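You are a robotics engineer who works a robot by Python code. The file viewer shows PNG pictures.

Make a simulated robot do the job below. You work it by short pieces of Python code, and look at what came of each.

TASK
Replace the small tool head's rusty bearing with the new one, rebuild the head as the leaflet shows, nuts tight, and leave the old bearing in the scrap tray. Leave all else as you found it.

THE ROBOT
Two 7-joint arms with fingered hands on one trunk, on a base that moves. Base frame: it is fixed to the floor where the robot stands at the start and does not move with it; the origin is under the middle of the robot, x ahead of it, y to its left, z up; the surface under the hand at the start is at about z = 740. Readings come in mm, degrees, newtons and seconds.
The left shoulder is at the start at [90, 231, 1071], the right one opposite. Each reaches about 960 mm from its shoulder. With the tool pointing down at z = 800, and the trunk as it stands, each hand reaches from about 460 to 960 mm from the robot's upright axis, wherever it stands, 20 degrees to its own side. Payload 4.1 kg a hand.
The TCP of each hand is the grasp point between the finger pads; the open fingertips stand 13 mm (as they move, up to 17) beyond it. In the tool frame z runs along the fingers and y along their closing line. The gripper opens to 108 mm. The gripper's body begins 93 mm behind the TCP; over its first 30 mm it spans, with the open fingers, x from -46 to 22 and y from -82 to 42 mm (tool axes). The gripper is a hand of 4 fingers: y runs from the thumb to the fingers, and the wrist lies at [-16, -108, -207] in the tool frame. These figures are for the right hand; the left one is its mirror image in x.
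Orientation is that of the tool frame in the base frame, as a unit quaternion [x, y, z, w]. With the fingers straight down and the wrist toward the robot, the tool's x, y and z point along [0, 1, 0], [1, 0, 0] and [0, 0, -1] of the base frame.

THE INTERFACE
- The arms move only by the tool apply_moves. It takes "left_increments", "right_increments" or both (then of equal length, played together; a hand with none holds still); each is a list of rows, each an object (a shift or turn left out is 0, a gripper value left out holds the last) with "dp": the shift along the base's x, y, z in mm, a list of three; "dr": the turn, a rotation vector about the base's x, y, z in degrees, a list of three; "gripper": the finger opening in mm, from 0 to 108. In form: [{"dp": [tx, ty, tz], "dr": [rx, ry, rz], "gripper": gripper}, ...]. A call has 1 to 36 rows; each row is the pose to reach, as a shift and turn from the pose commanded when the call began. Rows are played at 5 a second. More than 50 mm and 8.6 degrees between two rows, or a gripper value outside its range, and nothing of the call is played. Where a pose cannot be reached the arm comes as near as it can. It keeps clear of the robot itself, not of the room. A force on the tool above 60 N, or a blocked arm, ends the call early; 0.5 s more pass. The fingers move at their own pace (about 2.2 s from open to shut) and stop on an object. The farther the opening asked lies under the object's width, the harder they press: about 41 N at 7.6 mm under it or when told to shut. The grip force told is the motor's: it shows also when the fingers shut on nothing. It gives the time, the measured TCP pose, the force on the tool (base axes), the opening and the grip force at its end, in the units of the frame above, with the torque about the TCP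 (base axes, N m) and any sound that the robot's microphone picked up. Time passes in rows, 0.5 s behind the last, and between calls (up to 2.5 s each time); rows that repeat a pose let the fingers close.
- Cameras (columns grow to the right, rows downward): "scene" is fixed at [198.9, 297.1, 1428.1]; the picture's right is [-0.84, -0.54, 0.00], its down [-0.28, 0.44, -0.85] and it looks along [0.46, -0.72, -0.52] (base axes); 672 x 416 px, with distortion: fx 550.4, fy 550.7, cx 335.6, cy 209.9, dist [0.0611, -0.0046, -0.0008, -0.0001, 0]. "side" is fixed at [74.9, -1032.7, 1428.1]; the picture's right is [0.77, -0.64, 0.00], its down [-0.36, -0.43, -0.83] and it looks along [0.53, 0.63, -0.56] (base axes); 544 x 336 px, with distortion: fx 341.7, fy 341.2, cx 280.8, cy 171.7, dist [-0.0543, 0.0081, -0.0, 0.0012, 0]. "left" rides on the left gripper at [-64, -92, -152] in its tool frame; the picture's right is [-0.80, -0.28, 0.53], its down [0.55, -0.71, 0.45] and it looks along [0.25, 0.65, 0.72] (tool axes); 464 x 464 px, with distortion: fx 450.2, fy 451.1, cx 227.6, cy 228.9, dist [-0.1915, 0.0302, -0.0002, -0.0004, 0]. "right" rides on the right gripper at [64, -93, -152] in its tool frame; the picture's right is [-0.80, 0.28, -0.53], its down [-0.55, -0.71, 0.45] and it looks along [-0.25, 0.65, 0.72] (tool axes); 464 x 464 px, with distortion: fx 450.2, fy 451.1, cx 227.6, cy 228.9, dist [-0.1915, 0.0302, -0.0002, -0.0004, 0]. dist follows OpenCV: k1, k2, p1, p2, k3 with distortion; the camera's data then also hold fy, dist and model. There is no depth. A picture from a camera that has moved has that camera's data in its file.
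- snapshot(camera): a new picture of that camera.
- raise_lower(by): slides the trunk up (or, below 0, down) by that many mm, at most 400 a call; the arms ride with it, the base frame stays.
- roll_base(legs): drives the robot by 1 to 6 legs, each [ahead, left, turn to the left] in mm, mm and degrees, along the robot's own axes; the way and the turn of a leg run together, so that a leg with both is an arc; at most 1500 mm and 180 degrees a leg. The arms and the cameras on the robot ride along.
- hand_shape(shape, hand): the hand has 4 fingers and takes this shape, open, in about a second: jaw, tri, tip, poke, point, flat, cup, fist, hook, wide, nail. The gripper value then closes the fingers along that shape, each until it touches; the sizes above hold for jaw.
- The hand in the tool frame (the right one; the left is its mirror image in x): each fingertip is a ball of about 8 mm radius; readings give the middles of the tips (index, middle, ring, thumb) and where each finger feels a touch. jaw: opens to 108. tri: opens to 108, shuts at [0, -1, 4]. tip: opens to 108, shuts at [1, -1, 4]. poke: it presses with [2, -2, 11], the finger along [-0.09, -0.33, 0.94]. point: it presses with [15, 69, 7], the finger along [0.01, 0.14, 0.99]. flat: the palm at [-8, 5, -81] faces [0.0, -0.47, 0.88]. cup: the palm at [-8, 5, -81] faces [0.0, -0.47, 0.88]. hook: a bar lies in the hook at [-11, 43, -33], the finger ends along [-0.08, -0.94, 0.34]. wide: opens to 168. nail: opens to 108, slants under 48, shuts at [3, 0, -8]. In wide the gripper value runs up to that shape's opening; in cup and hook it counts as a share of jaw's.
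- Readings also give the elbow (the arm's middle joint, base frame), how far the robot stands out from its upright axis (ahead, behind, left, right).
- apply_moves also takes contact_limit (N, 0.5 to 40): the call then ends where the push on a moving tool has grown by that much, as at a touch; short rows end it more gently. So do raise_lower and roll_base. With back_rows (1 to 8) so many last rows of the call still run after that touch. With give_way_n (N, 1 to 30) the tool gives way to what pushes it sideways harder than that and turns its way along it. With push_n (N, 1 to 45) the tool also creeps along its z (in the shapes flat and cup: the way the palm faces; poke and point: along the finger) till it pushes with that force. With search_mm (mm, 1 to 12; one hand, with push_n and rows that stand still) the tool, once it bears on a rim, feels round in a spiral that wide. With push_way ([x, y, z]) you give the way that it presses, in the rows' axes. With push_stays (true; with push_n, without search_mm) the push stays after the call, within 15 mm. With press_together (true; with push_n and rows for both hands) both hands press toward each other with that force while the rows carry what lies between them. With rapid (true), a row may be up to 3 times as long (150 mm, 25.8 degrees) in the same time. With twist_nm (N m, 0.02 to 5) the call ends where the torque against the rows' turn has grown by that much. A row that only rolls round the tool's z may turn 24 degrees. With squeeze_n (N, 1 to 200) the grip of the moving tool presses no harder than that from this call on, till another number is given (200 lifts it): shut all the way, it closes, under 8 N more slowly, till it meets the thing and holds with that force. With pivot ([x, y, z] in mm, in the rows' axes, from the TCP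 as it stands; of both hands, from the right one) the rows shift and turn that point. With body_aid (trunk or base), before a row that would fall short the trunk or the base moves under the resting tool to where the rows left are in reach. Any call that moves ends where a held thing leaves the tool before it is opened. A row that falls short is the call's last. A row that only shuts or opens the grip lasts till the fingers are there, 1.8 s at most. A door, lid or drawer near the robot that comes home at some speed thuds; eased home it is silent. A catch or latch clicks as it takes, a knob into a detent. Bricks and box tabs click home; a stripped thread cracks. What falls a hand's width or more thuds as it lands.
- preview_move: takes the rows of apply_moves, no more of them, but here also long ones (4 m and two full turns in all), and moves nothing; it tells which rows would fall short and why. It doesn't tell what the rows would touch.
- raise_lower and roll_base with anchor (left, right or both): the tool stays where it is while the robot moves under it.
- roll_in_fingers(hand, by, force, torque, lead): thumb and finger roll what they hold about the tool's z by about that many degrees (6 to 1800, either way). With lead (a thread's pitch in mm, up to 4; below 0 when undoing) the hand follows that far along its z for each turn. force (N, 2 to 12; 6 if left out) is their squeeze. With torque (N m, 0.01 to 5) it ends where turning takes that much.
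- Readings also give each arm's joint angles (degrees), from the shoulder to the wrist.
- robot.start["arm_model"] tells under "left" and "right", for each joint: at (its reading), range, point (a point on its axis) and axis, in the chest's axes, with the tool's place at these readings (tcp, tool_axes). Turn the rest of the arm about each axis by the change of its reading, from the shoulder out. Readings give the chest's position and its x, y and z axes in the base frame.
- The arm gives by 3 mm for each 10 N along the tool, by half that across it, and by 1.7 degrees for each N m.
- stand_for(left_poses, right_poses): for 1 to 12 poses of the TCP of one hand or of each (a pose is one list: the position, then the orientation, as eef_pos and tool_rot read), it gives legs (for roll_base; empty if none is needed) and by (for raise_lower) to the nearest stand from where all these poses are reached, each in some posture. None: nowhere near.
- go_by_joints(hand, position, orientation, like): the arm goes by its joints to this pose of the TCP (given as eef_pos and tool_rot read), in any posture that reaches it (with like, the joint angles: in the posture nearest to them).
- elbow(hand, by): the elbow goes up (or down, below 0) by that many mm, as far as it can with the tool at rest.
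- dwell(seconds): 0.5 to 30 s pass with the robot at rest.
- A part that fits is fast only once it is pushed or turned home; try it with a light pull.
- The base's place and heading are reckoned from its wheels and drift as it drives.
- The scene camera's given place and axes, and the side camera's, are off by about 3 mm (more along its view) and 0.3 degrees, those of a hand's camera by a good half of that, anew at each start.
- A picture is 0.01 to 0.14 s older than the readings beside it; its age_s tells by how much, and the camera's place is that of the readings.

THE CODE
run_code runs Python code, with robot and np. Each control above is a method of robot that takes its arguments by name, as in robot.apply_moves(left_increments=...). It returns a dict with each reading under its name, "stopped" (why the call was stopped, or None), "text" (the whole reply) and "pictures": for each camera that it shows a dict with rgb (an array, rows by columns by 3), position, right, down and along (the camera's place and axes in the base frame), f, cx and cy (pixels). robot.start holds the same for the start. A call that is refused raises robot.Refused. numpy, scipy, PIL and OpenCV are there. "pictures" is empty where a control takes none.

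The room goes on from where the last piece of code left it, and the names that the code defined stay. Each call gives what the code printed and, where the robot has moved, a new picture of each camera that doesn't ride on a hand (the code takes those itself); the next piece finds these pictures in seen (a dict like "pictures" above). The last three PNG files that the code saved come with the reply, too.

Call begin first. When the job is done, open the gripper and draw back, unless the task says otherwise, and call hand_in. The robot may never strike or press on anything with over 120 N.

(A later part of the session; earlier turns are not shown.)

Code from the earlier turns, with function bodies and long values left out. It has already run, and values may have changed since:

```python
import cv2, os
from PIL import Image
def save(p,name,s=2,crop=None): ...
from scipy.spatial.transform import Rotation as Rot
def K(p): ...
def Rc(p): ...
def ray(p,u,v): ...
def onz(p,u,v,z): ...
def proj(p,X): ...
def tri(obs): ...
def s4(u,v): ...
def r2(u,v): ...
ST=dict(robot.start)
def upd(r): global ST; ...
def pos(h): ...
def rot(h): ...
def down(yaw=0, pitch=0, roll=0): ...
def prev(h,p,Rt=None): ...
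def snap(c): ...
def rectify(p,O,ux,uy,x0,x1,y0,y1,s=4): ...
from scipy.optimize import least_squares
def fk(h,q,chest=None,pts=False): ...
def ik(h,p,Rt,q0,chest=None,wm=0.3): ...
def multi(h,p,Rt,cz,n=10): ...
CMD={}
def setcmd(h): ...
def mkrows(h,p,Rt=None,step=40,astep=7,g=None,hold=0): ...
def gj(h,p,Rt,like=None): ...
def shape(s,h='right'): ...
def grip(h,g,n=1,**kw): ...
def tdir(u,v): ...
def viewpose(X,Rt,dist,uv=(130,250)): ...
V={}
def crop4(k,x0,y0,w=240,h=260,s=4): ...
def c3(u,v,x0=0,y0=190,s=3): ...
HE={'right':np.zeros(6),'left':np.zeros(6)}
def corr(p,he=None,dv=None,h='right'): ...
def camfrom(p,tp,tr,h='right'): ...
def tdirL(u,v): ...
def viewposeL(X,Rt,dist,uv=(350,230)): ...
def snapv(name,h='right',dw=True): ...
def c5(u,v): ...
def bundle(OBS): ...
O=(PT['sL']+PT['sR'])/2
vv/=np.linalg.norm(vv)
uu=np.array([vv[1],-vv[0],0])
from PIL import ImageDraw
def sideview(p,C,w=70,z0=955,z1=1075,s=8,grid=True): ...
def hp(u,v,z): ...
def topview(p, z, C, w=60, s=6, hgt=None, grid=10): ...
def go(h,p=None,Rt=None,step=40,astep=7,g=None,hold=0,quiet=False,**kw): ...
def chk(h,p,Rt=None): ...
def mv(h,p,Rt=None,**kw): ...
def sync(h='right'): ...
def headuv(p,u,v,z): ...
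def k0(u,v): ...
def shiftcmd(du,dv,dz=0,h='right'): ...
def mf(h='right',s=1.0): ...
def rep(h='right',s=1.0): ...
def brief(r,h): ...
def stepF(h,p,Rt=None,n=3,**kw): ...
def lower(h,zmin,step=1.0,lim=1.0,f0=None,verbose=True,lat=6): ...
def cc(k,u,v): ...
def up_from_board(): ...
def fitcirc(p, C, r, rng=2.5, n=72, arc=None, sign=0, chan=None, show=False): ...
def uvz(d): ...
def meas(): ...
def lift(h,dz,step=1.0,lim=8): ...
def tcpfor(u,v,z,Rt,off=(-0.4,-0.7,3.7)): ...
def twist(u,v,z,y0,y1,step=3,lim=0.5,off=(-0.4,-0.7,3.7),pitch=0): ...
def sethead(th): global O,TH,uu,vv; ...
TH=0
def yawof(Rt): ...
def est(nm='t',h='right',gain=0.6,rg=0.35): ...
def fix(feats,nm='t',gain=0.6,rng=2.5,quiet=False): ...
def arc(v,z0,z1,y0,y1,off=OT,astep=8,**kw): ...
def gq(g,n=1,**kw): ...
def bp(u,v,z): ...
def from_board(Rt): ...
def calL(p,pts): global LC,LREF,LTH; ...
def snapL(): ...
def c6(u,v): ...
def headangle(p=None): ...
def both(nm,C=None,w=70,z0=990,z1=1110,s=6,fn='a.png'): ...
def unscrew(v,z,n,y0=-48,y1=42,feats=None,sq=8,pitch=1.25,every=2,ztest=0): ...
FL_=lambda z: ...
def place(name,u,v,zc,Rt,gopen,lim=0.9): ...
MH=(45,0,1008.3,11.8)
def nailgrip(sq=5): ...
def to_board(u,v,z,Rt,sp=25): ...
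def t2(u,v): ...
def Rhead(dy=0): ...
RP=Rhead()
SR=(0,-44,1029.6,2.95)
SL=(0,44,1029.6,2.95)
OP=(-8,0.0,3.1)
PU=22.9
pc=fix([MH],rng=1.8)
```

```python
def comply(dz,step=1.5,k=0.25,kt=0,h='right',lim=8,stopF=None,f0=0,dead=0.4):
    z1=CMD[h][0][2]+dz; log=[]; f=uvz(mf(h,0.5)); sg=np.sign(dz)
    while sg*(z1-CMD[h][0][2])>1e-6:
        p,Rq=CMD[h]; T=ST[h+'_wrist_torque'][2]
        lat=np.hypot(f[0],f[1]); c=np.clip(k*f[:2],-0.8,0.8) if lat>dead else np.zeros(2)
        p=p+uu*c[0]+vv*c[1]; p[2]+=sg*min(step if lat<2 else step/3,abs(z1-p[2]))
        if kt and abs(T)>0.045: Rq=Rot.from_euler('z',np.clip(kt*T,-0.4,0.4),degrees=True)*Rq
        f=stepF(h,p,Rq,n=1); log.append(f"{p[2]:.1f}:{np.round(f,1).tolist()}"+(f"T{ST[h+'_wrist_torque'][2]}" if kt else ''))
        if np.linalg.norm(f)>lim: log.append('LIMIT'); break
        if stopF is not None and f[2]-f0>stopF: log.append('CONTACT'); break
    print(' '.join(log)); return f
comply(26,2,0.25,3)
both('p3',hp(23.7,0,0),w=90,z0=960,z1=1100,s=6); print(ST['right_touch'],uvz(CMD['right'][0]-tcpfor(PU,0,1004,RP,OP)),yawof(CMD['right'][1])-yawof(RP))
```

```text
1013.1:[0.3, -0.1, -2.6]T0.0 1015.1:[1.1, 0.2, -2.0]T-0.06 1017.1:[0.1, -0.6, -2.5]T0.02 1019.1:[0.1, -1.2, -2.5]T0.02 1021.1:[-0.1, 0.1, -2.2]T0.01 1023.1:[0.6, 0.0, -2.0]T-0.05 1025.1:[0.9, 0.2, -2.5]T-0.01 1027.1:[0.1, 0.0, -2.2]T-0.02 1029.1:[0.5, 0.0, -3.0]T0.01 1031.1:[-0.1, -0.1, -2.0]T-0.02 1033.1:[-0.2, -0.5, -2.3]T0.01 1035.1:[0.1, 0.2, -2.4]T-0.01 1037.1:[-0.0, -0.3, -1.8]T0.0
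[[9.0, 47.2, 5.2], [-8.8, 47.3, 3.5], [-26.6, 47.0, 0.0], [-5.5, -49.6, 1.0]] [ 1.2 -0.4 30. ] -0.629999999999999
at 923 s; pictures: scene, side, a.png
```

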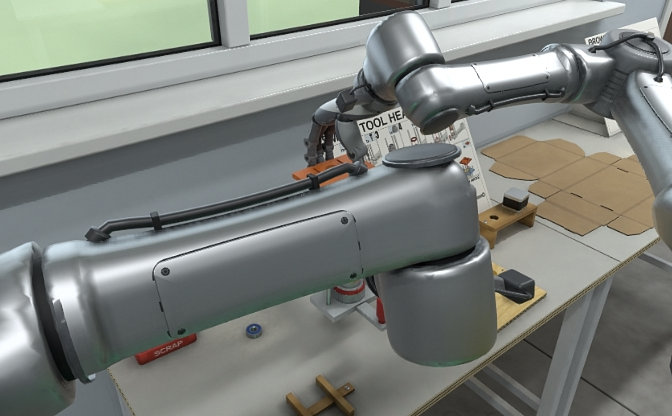

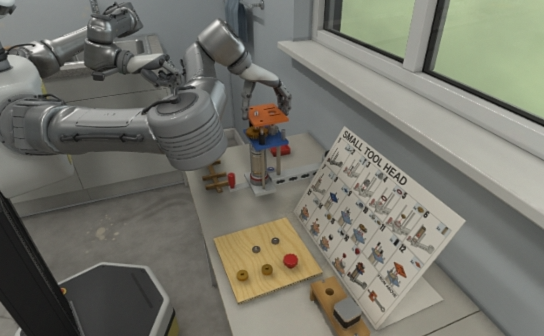

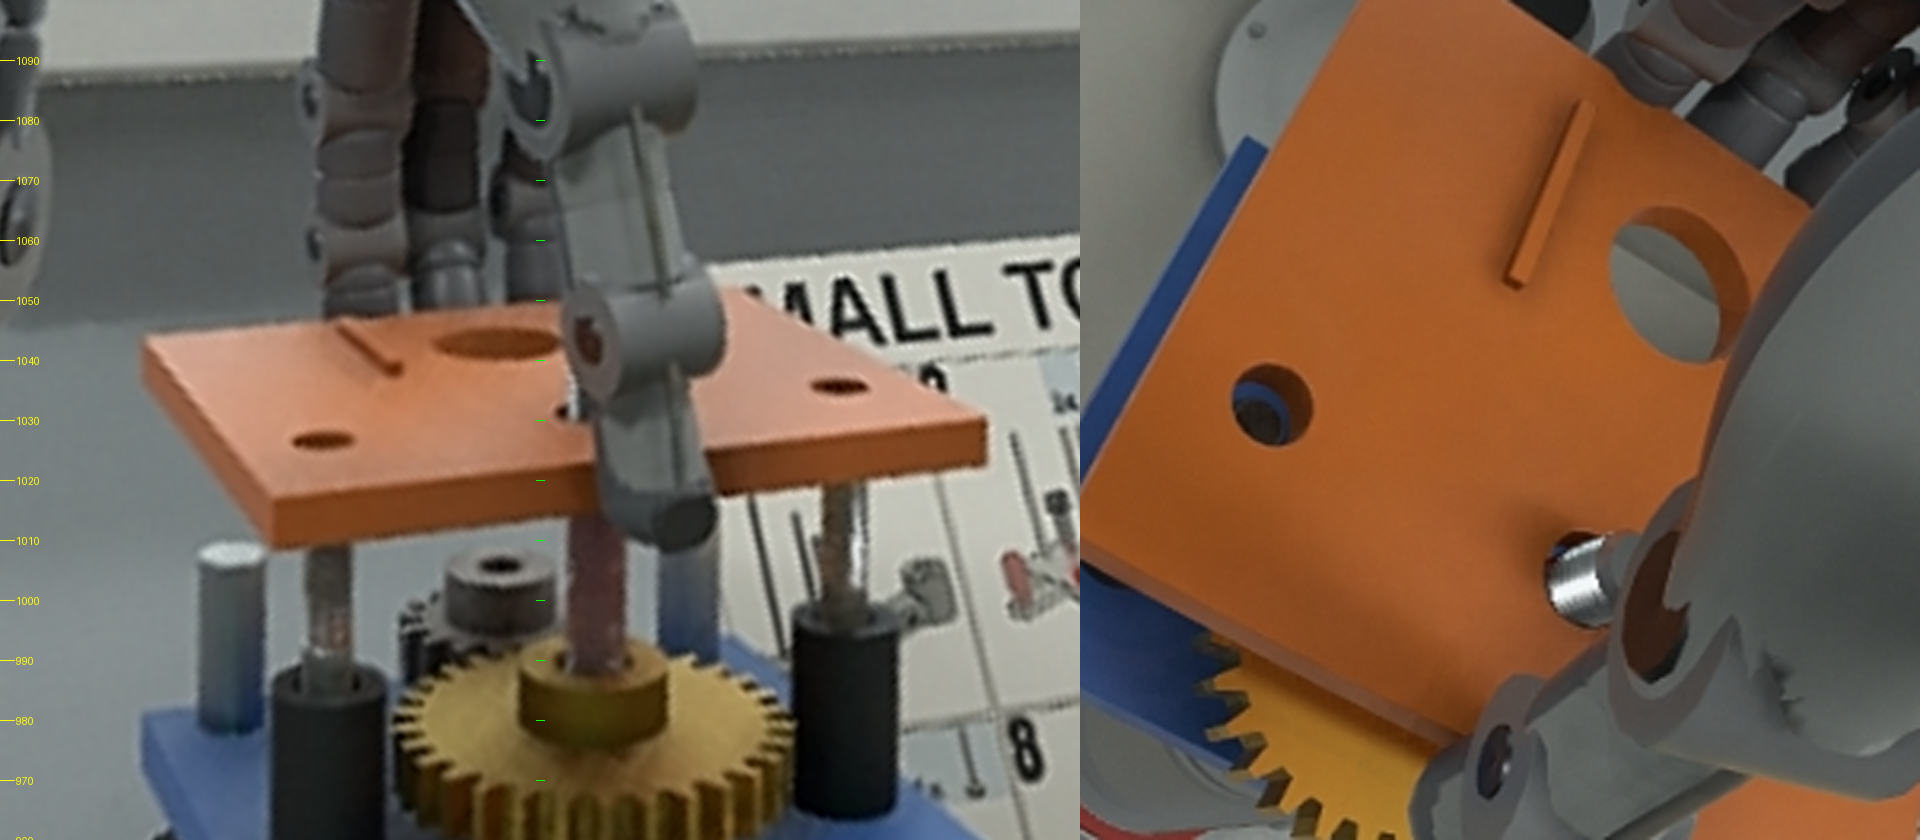

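```python
PLATE_REF={1034:(CMD['right'],V['p3'],V['Lp3'])}
comply(22,3,0.25,0)
both('p4',hp(23.7,0,0),w=90,z0=960,z1=1100,s=6); PLATE_REF[1056]=(CMD['right'],V['p4'],V['Lp4'])
go('right',CMD['right'][0]+[0,0,45],step=10,quiet=True); rep(); snapv('p5'); V['Lp5']=snapL()
save(sideview(V['Lp5'],O,75,950,1070,9),'b.png',1)
LPOSE2=CMD['left']
mv('left',[520,60,1130],down(-20,20),step=30)
mv('left',[560,200,1130],down(-10,10),step=35)
def clearance(h,q=None):
    _,_,J=fk(h,ST[h+'_joint angles'] if q is None else q,pts=True); T=pos(h) if q is None else fk(h,q)[0]
    pts=np.vstack([np.linspace(J[i],J[i+1],12) for i in range(2,6)])
    out=[]
    for nm,c,r,zt in (('head',hp(23,0,0),75,1050),('handle',hp(-85,0,0),12,862)):
        d=np.hypot(np.maximum(np.linalg.norm((pts-c)[:,:2],axis=1)-r,0),np.maximum(pts[:,2]-zt,0)); out.append((nm,round(d.min())))
    return out,round(pts[:,2].min())
TRS=bp(-110,147,0)
for z in (1100,900,765):
    q,e,m=ik('right',np.array([TRS[0],TRS[1],z]),RP,ST['right_joint angles'],wm=1); print(z,np.round(q),round(e,1),round(m),clearance('right',q))
```

```text
1040.1:[0.0, -0.1, -2.3] 1043.1:[0.6, 0.2, -2.0] 1046.1:[-0.2, -0.1, -2.2] 1049.1:[0.2, 0.0, -2.3] 1052.1:[0.2, 0.0, -2.7] 1055.1:[-0.4, -0.3, -2.1] 1058.1:[0.0, -0.1, -2.3] 1059.1:[0.1, 0.1, -2.2]
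meanF uvz [-0.03, -0.11, -2.1] w 92.5 gf 17.9 touch [[9.3, 46.7, 5.0], [-8.9, 46.3, 3.8], [-26.4, 47.2, -1.1], [-6.1, -48.9, 0.5]]
t=939.3 stop=None pos=[ 521.7   59.3 1127.7] F=[ 0.5  0.5 -0.2] T=[-0.02, -0.02, 0.0] w=0.0 gf=0.0 | 
   err [ 1.7 -0.7 -2.3] [-0.2 -0.2 -0.1] q [  96   64  -53  126 -112   80 -111]
t=941.6 stop=None pos=[ 561.9  199.5 1129. ] F=[-0.1  0.   0.5] T=[-0.01, 0.02, -0.01] w=0.0 gf=0.0 | 
   err [ 1.9 -0.5 -1. ] [ 0.2  0.  -0.2] q [  89   79  -52  116 -100   78 -129]
1100 [121.  71. -92. 141.  85. -86. 112.] 0.0 3 ([('head', 273), ('handle', 429)], 1200)
900 [  57.   51.  -59.  144.   43. -115.  106.] 3.2 0 ([('head', 125), ('handle', 193)], 1014)
765 [ 60.  54. -89. 136.  25. -96. 118.] 0.0 8 ([('head', 130), ('handle', 146)], 928)
at 942 s; pictures: scene, side, a.png, b.png
```

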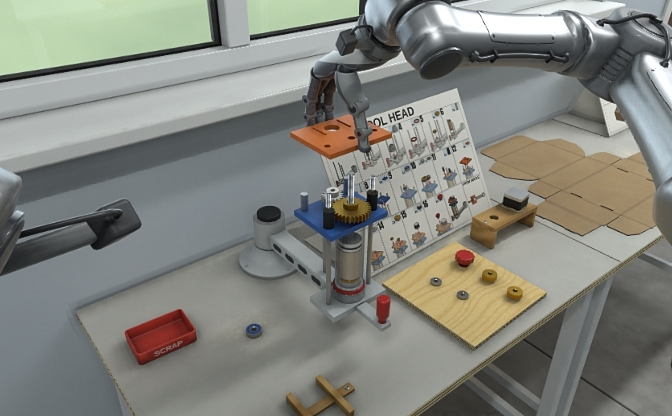

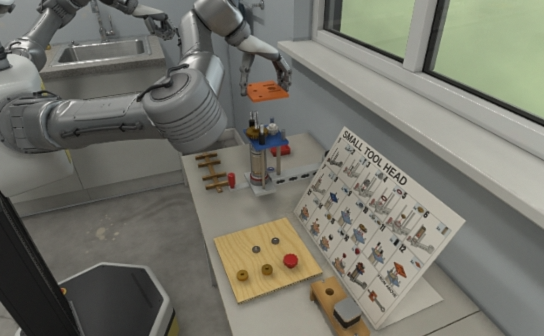

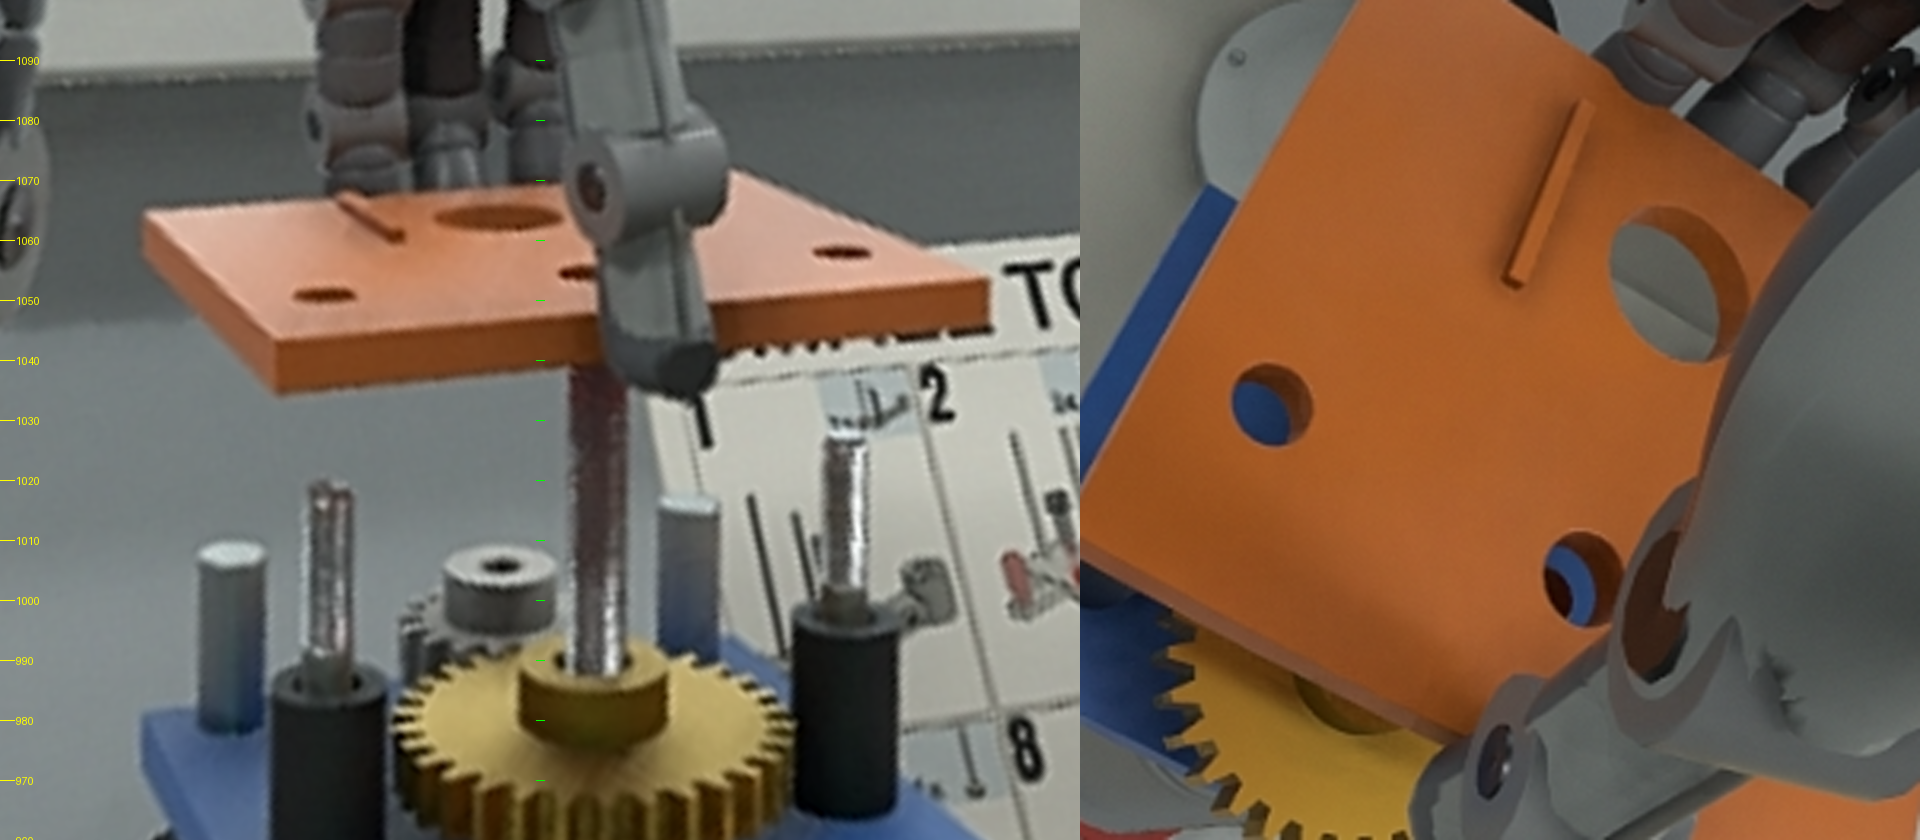

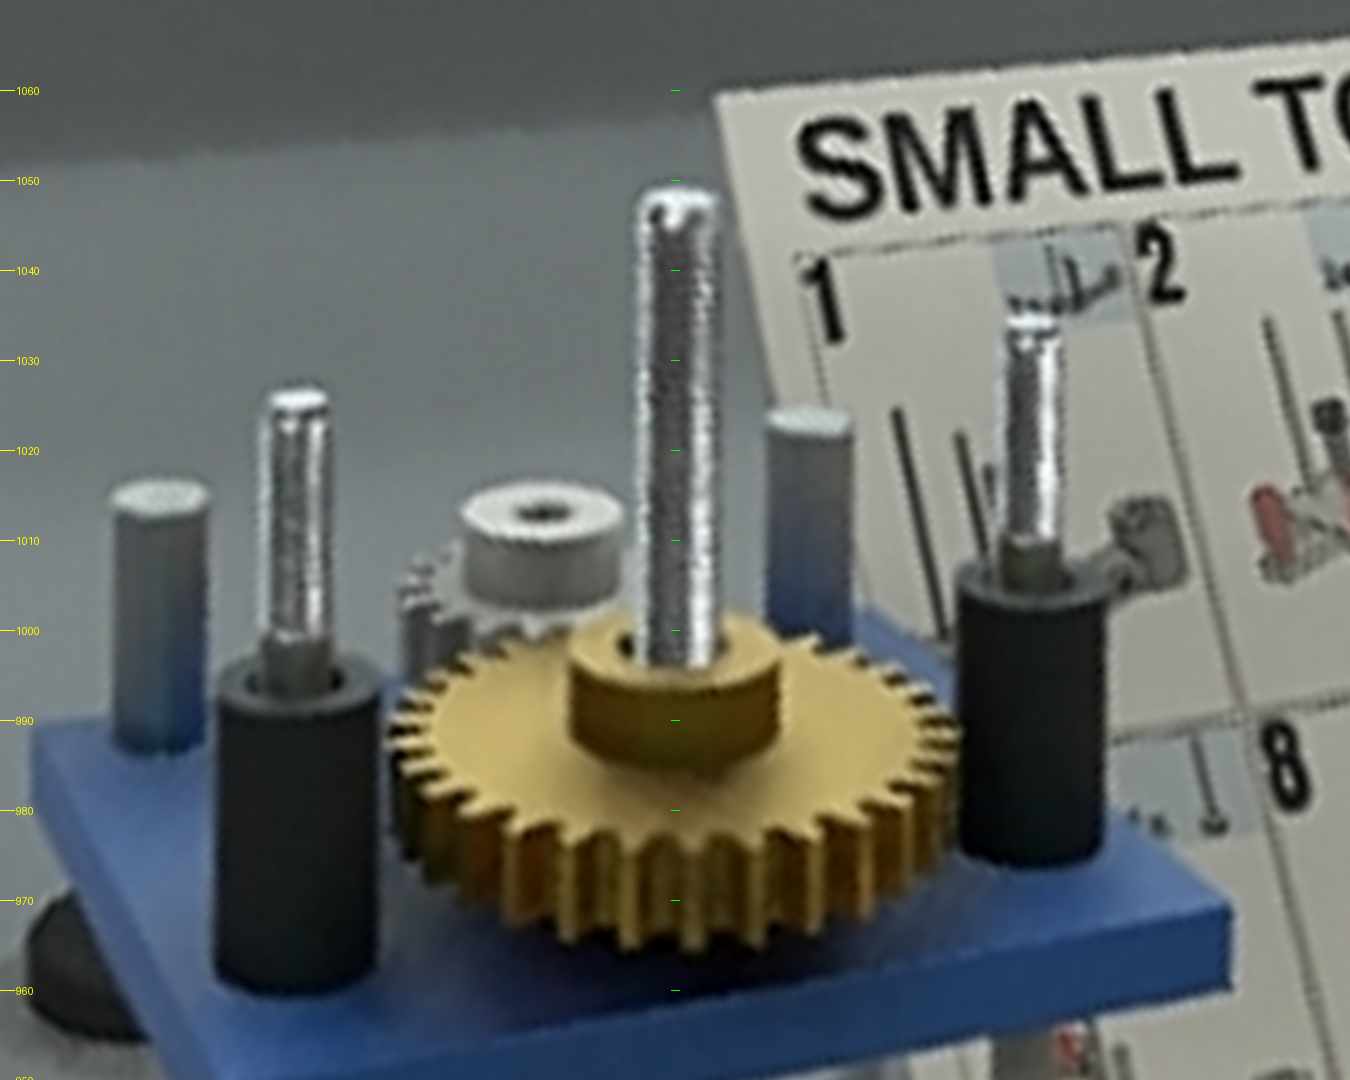

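```python
PLATE_UP=CMD['right']
mv('right',bp(-20,-225,1100),down(50),step=20,astep=5,quiet=True)
mv('right',bp(-20,-225,1010),down(60),step=15,astep=5); rep()
pr,e=est('R1',gain=1); save(V['R1'],'r.png',2)
BE=np.array([702,-228,748.]); TY=np.array([828,-128,760.])
q0=[107,6,-73,72,85,-57,31]
for nm,p in (('head',hp(0,0,980)),('head up',hp(0,0,1080)),('bear',BE),('tray',TY),('free',np.array([620,120,1180.]))):
    for yaw in (-63.5,-30):
        q,e,m=ik('left',p,down(yaw),q0,wm=1); print(nm,yaw,np.round(q),round(e,1),round(m),clearance('left',q))
```

```text
t=946.6 stop=None pos=[ 482.5 -543.3 1009.4] F=[ 0.3  0.  -2.7] T=[0.05, 0.01, 0.0] w=92.4 gf=18.6 | 
   err [ 2.5 -1.5 -0.6] [ 0.2  0.2 -0.1] q [ 59 111 -57 100 140 -68 -59]
meanF uvz [-0.16, -0.02, -2.06] w 92.5 gf 18.2 touch [[7.9, 47.4, 4.7], [-9.0, 46.8, 3.7], [-27.2, 46.6, 0.0], [-6.4, -49.2, 0.8]]
head -63.5 [103.   5. -77.  76.  80. -54.  35.] 0.0 28 ([('head', 94), ('handle', 289)], 1143)
head -30 [110.   2. -85.  78.  70. -64.  77.] 0.0 25 ([('head', 96), ('handle', 282)], 1143)
head up -63.5 [111.   7. -70.  71.  89. -60.  29.] 0.0 30 ([('head', 194), ('handle', 387)], 1166)
head up -30 [118.   5. -79.  74.  81. -68.  70.] 0.0 28 ([('head', 194), ('handle', 382)], 1180)
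bear -63.5 [ 77.   2. -76.  53.  76. -43.   2.] 0.0 25 ([('head', 135), ('handle', 241)], 911)
bear -30 [ 77.   2. -84.  60.  47. -52.  59.] 0.0 25 ([('head', 100), ('handle', 198)], 911)
tray -63.5 [ 81.  -1. -61.  21.  91. -48. -36.] 30.6 19 ([('head', 276), ('handle', 384)], 926)
tray -30 [ 84.  -5. -91.  21.  90. -38.  17.] 2.8 18 ([('head', 245), ('handle', 344)], 923)
free -63.5 [ 97.  63. -57. 100. 112. -74.   2.] 0.0 41 ([('head', 547), ('handle', 696)], 1164)
free -30 [107.  66. -71. 112.  95. -70.  44.] 0.0 32 ([('head', 529), ('handle', 675)], 1180)
at 948 s; pictures: scene, side, r.png
```

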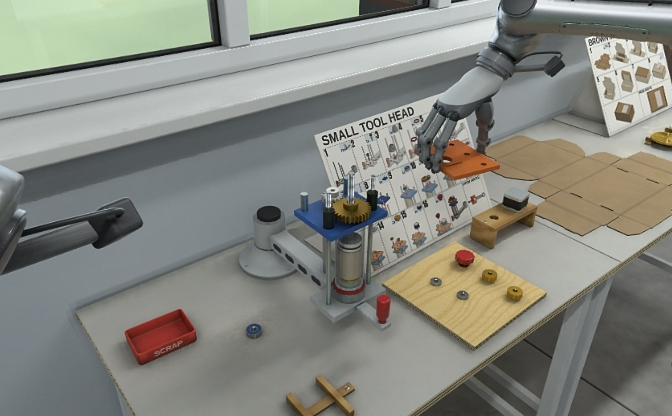

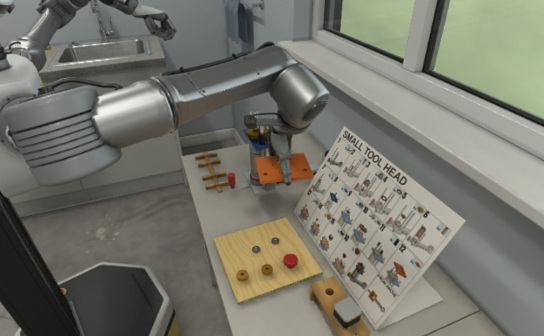

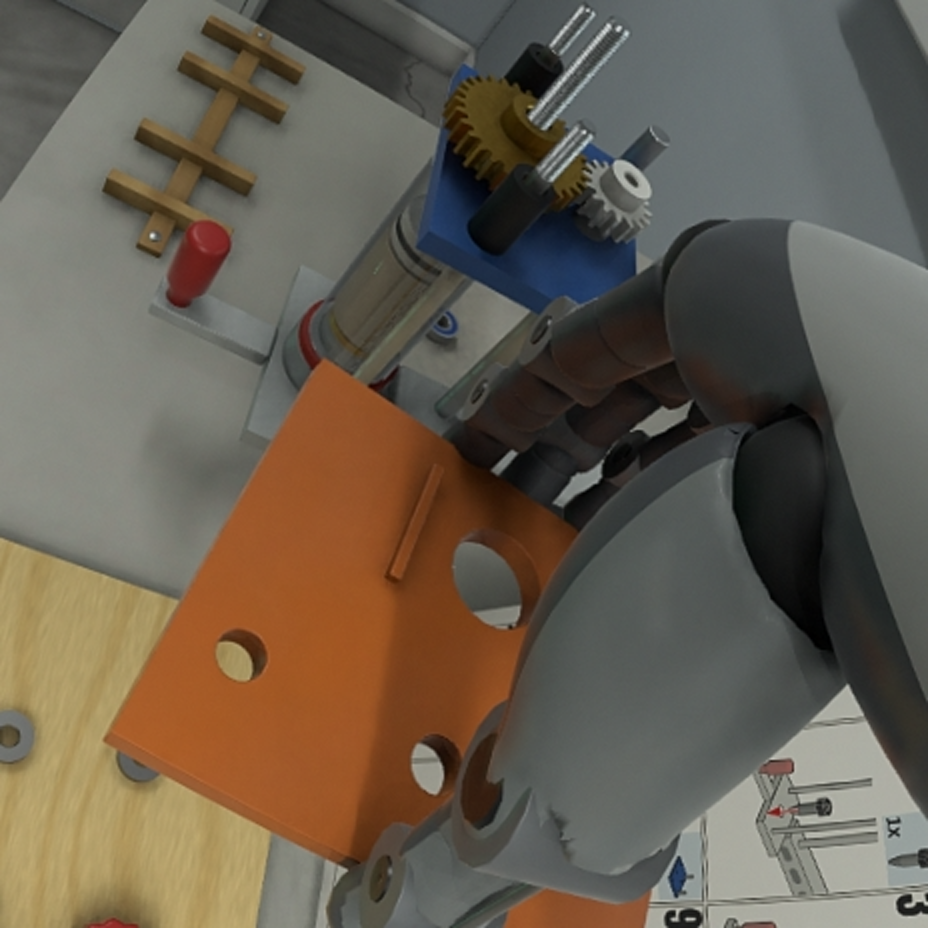

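```python
mv('right',bp(-20,-215,1060),down(60),step=15,quiet=True)
mv('left',[620,130,1200],down(-20,0),step=35,quiet=True)
q,e,m=ik('left',np.array([620,110,1200.]),down(-50),[100,64,-60,105,105,-72,20],wm=1); print(q,e,m)
gj('left',[620,110,1200],down(-50),q)
shape('tri','left')
mv('left',hp(0,90,1110),down(-63.5),step=35,g=100)
snapv('La','left'); save(V['La'],'l.png',2)
snapv('R1'); save(V['R1'],'a.png',5,(140,10,380,230))
```

```text
[103.3  63.7 -62.7 103.3 106.2 -71.8  18.4] 0.0007956846269204413 40.69266034982343
t=955.8 stop=None pos=[ 620.9  108.9 1200.2] F=[0.1 0.1 0.5] T=[0.01, 0.02, 0.01] w=0.0 gf=0.0 | 
   err [ 0.9 -1.1  0.2] [ 0.3 -0.   0.1] q [105  65 -65 104 107 -71  18] chest [4.2, -0.8, 1104.0]
tri 99.7 [[-9.6, 60.6, 4.1], [10.4, 52.0, 4.3], [27.1, -8.0, -61.6], [6.7, -50.8, 4.3]] None
t=959.6 stop=None pos=[ 599.6 -250.3 1109.9] F=[ 0.6 -0.3 -0.6] T=[-0.02, 0.02, 0.0] w=99.7 gf=0.1 | 
   err [ 1.  -0.2 -0.1] [ 0.  -0.1 -0. ] q [111  20 -71  82  94 -60  26]
at 961 s; pictures: scene, side, l.png, a.png
```

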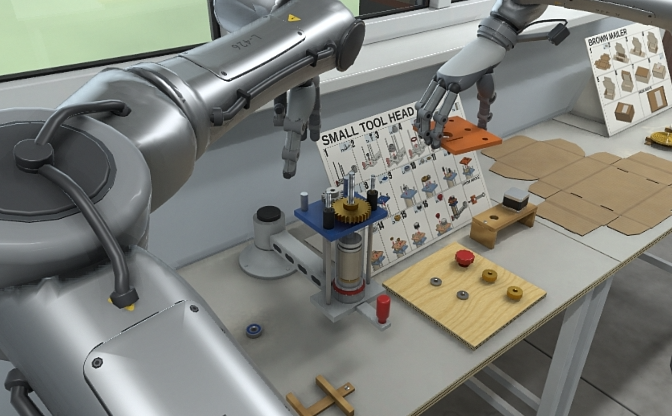

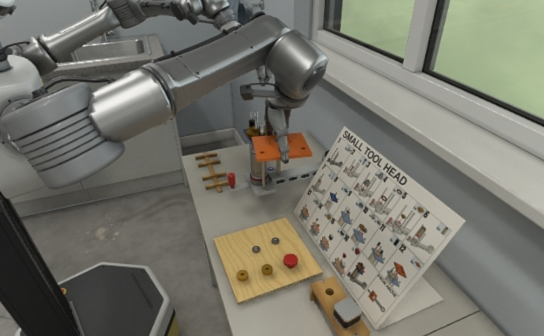

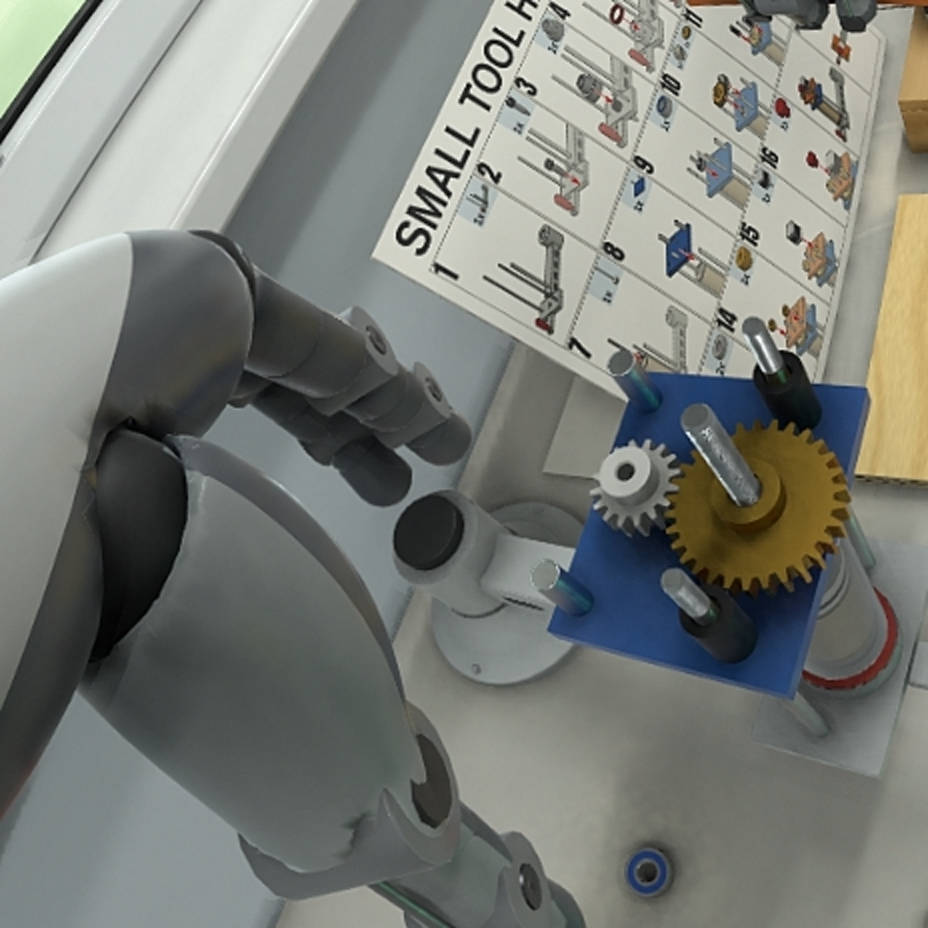

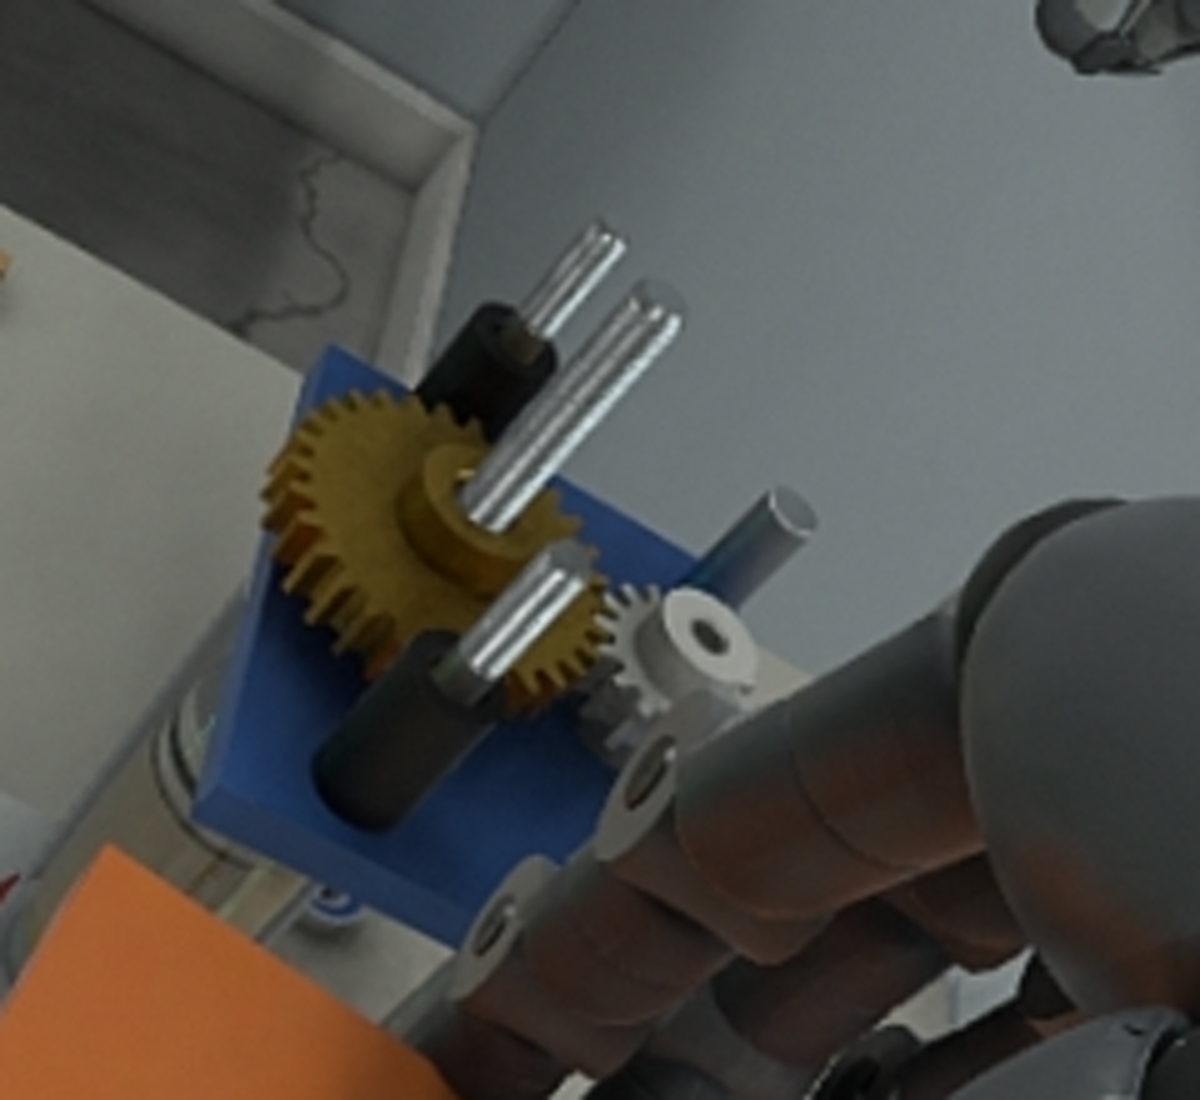

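```python
HE['left']=np.zeros(6)
recs=[]
for nm,yaw in (('Lb',-95),('Lc',-63.5),('Ld',-20)):
    Rt=down(yaw); t=viewposeL(hp(20,0,1000),Rt,270,(320,310)); t[2]=max(t[2],1085)
    mv('left',t,Rt,g=40,quiet=True,hold=1)
    pc,e=est(nm,'left',gain=0.6); 
    a=fitcirc(pc,hp(45,0,998.5),9,3.5); a=fitcirc(pc,hp(a[0],a[1],998.5),a[2],1.2)
    b=fitcirc(pc,hp(0,0,998.3),12,3,arc=(90+yaw+18.5,270+yaw+18.5))
    print(nm,t,'read',uvz(e),'pinion',np.round(a,2).tolist(),'hub',np.round(b,2).tolist()); recs.append((yaw,a))
tips=np.array(ST['left_fingertips']); X=CMD['left'][0]+CMD['left'][1].apply(tips); uv=proj(pc,X)
I=Image.fromarray(cv2.resize(V['Ld']['rgb'][200:464,160:424],None,fx=4,fy=4,interpolation=cv2.INTER_CUBIC)); D=ImageDraw.Draw(I)
for (u,v),x in zip(uv,X):
    rr=7.5*450/np.linalg.norm(x-pc['position'])*4; cx,cy=(u-160+.5)*4,(v-200+.5)*4; D.ellipse([cx-rr,cy-rr,cx+rr,cy+rr],outline=(0,255,0))
I.save('a.png'); print(tips)
save(np.hstack([topview(corr(V[k],h='left'),998.5,hp(20,0,0),62,4) for k in ('Lb','Lc','Ld')]),'b.png',1)
```

```text
Lb [ 607.8 -315.3 1085. ] read [-0.1 -0.2  0.4] pinion [47.02, 0.19, 9.93, 0.89] hub [1.18, 1.28, 11.84, 0.9]
Lc [ 591.2 -309.5 1085. ] read [1.  0.1 1.1] pinion [47.04, 0.44, 9.99, 0.88] hub [0.94, 1.51, 11.9, 0.97]
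Ld [ 568.4 -317.1 1085. ] read [-0.3 -0.9  0.3] pinion [45.87, 0.11, 9.98, 0.93] hub [0.0, 1.11, 11.9, 0.96]
[[ -7.8  27.    4.7]
 [  9.7  27.6   3.7]
 [ 26.4  -7.9 -60.5]
 [  1.8 -27.5   2.8]]
at 969 s; pictures: scene, side, a.png, b.png
```

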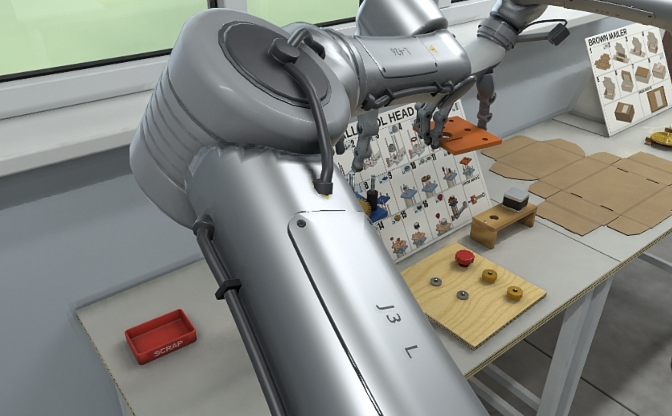

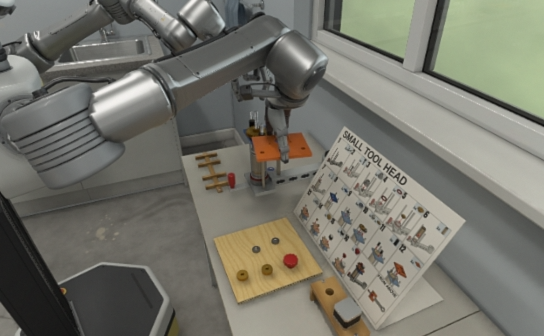

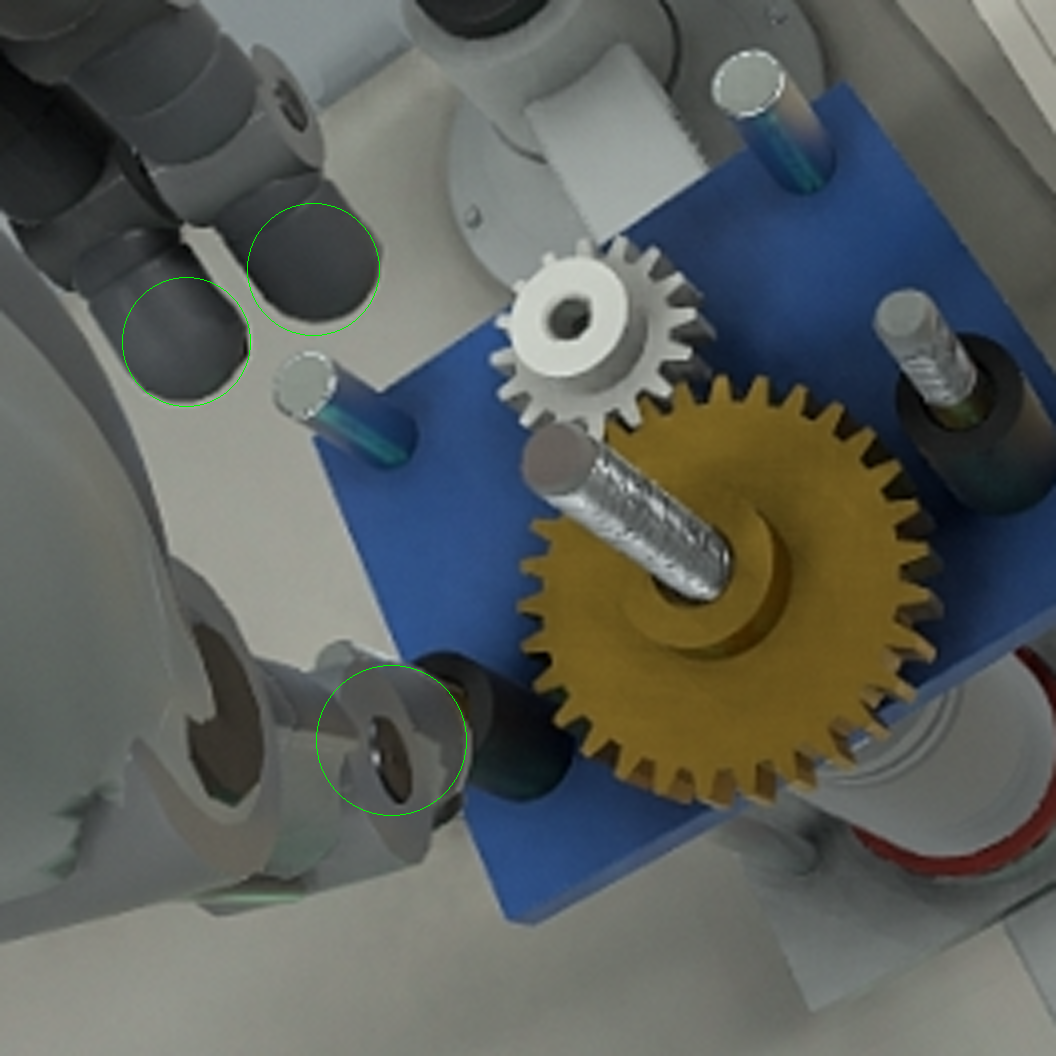

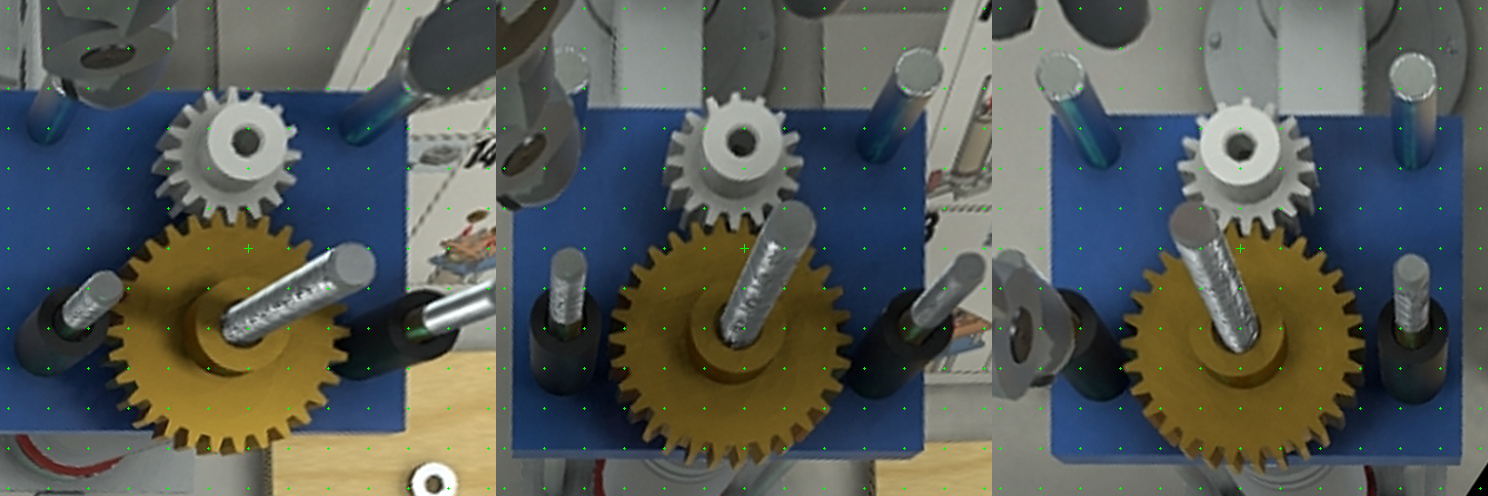

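```python
def fixh(h,feats,nm='t',gain=0.6,rng=2.5,quiet=False):
    pc,e=est(nm,h,gain=gain); ds=[]
    for f in feats:
        kw=f[4] if len(f)>4 else {}
        a=fitcirc(pc,hp(*f[:3]),f[3],rng,**kw); a=fitcirc(pc,hp(a[0],a[1],f[2]),f[3],1.2,**kw); ds.append((a[0]-f[0],a[1]-f[1],a[2],a[3]))
    ds=np.array(ds); good=(ds[:,3]>0.55)&(np.abs(ds[:,2]-np.array([f[3] for f in feats]))<0.7)
    if good.any():
        d=np.average(ds[good,:2],axis=0,weights=ds[good,3]**2); shiftcmd(-d[0],-d[1],0,h)
    else: print('NO GOOD FEATURE')
    q=camfrom(V[nm],*CMD[h],h); V[nm]=q
    if not quiet: print('fix: readings off',uvz(e),'features',np.round(ds,2).tolist())
    return corr(q,h=h)
def cR(u,v): return c3(u,v,140,10,5)
def calR(p,pts):
    global RCAM
    base=corr(p)
    def cam(x):
        q=dict(base); dR=Rot.from_rotvec(np.radians(x[3:])); q['position']=base['position']+x[:3]
        for k in('right','down','along'): q[k]=dR.apply(base[k])
        return q
    def f(x):
        c=cam(x); return np.r_[np.ravel([(proj(c,hp(*X))[0]-uv)/0.5 for X,uv in pts]),x[:3]/2.5,x[3:]/0.3]
    s=least_squares(f,np.zeros(6)); print('calR',np.round(s.x,2).tolist(),'rms',np.sqrt(np.mean(s.fun[:-6]**2))*.5); RCAM=cam(s.x)
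calR(V['R1'],[((0,44,1029.6),cR(611,231)),((0,-44,1029.6),cR(569,555)),((45,0,998.5),cR(711,636)),((-25,57.4,970),cR(333,345)),((-25,-57.5,970),cR(213,782))])
def bothL(nm,C,w=60,z0=960,z1=1070,s=7,fn='a.png'):
    a=snapv(nm,'left'); b=dict(RCAM); b['rgb']=snap('right')['rgb']; V['R'+nm]=b
    sv=sideview(b,C,w,z0,z1,s)
    rr=cv2.resize(np.ascontiguousarray(a['rgb'][200:464,140:404]),(sv.shape[0],sv.shape[0]),interpolation=cv2.INTER_CUBIC)
    save(np.hstack([sv,rr]),fn,1)
PIN=(45,0,998.5,10.0); RG=down(-63.5); OG=(0.2,-0.5,3.8)
mv('left',tcpfor(-1,1,1075,RG,OG),RG,g=36,quiet=True); pc=fixh('left',[PIN])
hub=fitcirc(pc,hp(-1,1,998.3),11.9,1.5,arc=(45,225)); sh=fitcirc(pc,hp(0,0,1047.7),4,2); print('hub',hub,'shaft',sh)
GC=hub[:2].copy()
go('left',tcpfor(*GC,1030,RG,OG),RG,step=10,quiet=True,contact_limit=3)
pc,e=est('t','left'); print(fitcirc(pc,hp(-1,1,998.3),11.9,2,arc=(45,225)),e)
bothL('g0',O)
```

```text
calR [0.15, -3.01, 2.41, 0.37, 0.38, 0.4] rms 0.6756531569649001
fix: readings off [ 0.2  2.1 -0.8] features [[2.38, 0.23, 10.0, 0.97]]
hub [-1.4  0.9 11.7  0.9] shaft [-0.8  0.2  5.2  0.5]
[-0.3  1.4 11.3  0.7] [ 1.9 -0.7  0.1]
at 975 s; pictures: scene, side, a.png
```

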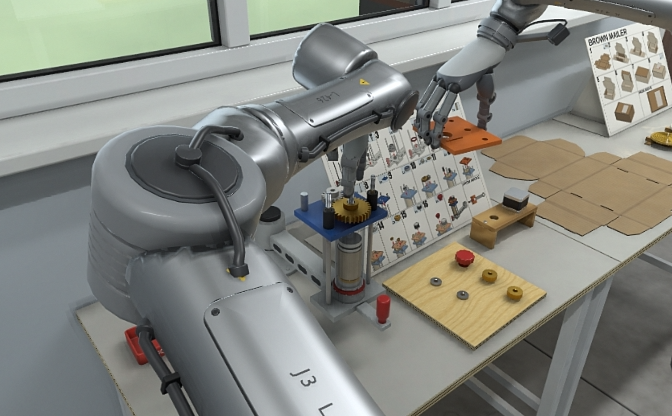

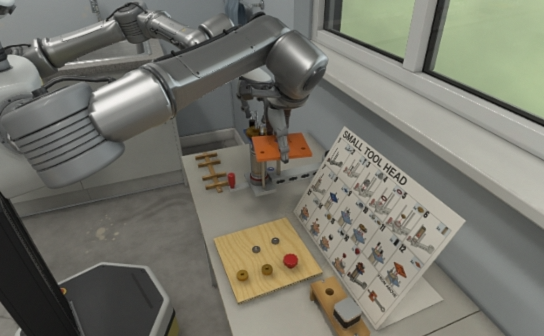

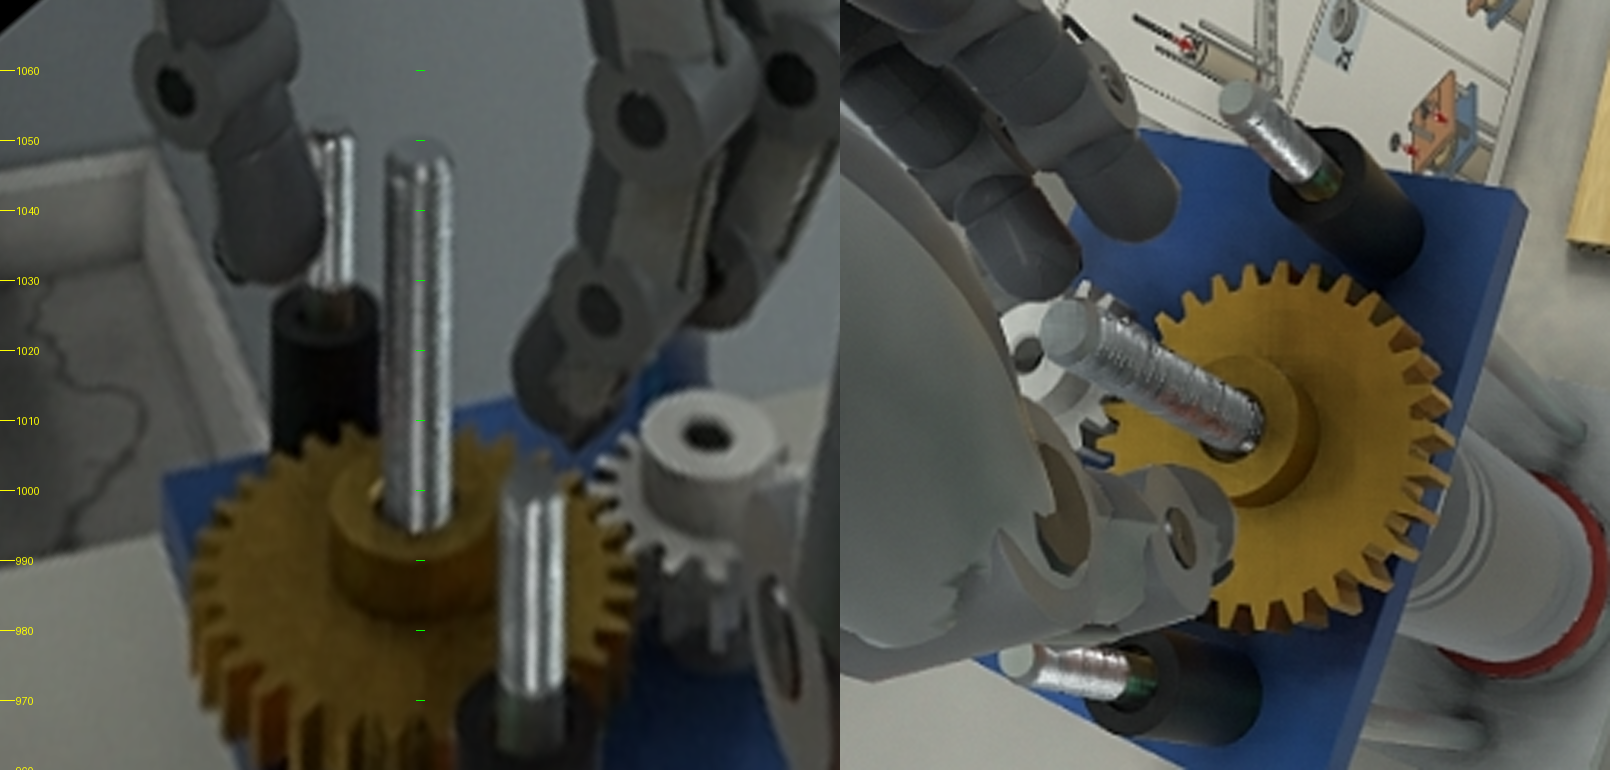

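```python
shiftcmd(-1.1,0.0,0,'left')
go('left',tcpfor(*GC,1003,RG,OG),RG,step=5,quiet=True,contact_limit=2.5)
lower('left',995,1.0,0.8)
go('left',CMD['left'][0]+[0,0,0.5],quiet=True)
bothL('g1',O,fn='b.png')
grip('left',0,3,squeeze_n=16); rep('left')
bothL('g2',O)
```

```text
f0 -0.12 1005.8:(-0.0,-0.5,0.0) 1004.8:(0.0,-0.2,0.1) 1003.8:(-0.1,-0.0,0.8)
grip->0: w=13.1 gf=9.4 F=[2.1, -0.8, 3.0] tips=[[-9.0, 7.4, 2.9], [8.9, 9.9, 4.1], [27.0, -7.9, -63.5], [-0.1, -11.2, 1.3]] {'left_touch': [[-6.7, 8.7, 10.4], [4.6, 7.8, 11.5], None, [-0.3, -11.2, 6.6]]}
meanF uvz [0.99, -0.39, 5.26] w 9.3 gf 16.0 touch [[-7.6, 6.4, 10.3], [5.6, 5.4, 10.8], None, [0.1, -11.1, 7.0]]
at 986 s; pictures: scene, side, b.png, a.png
```

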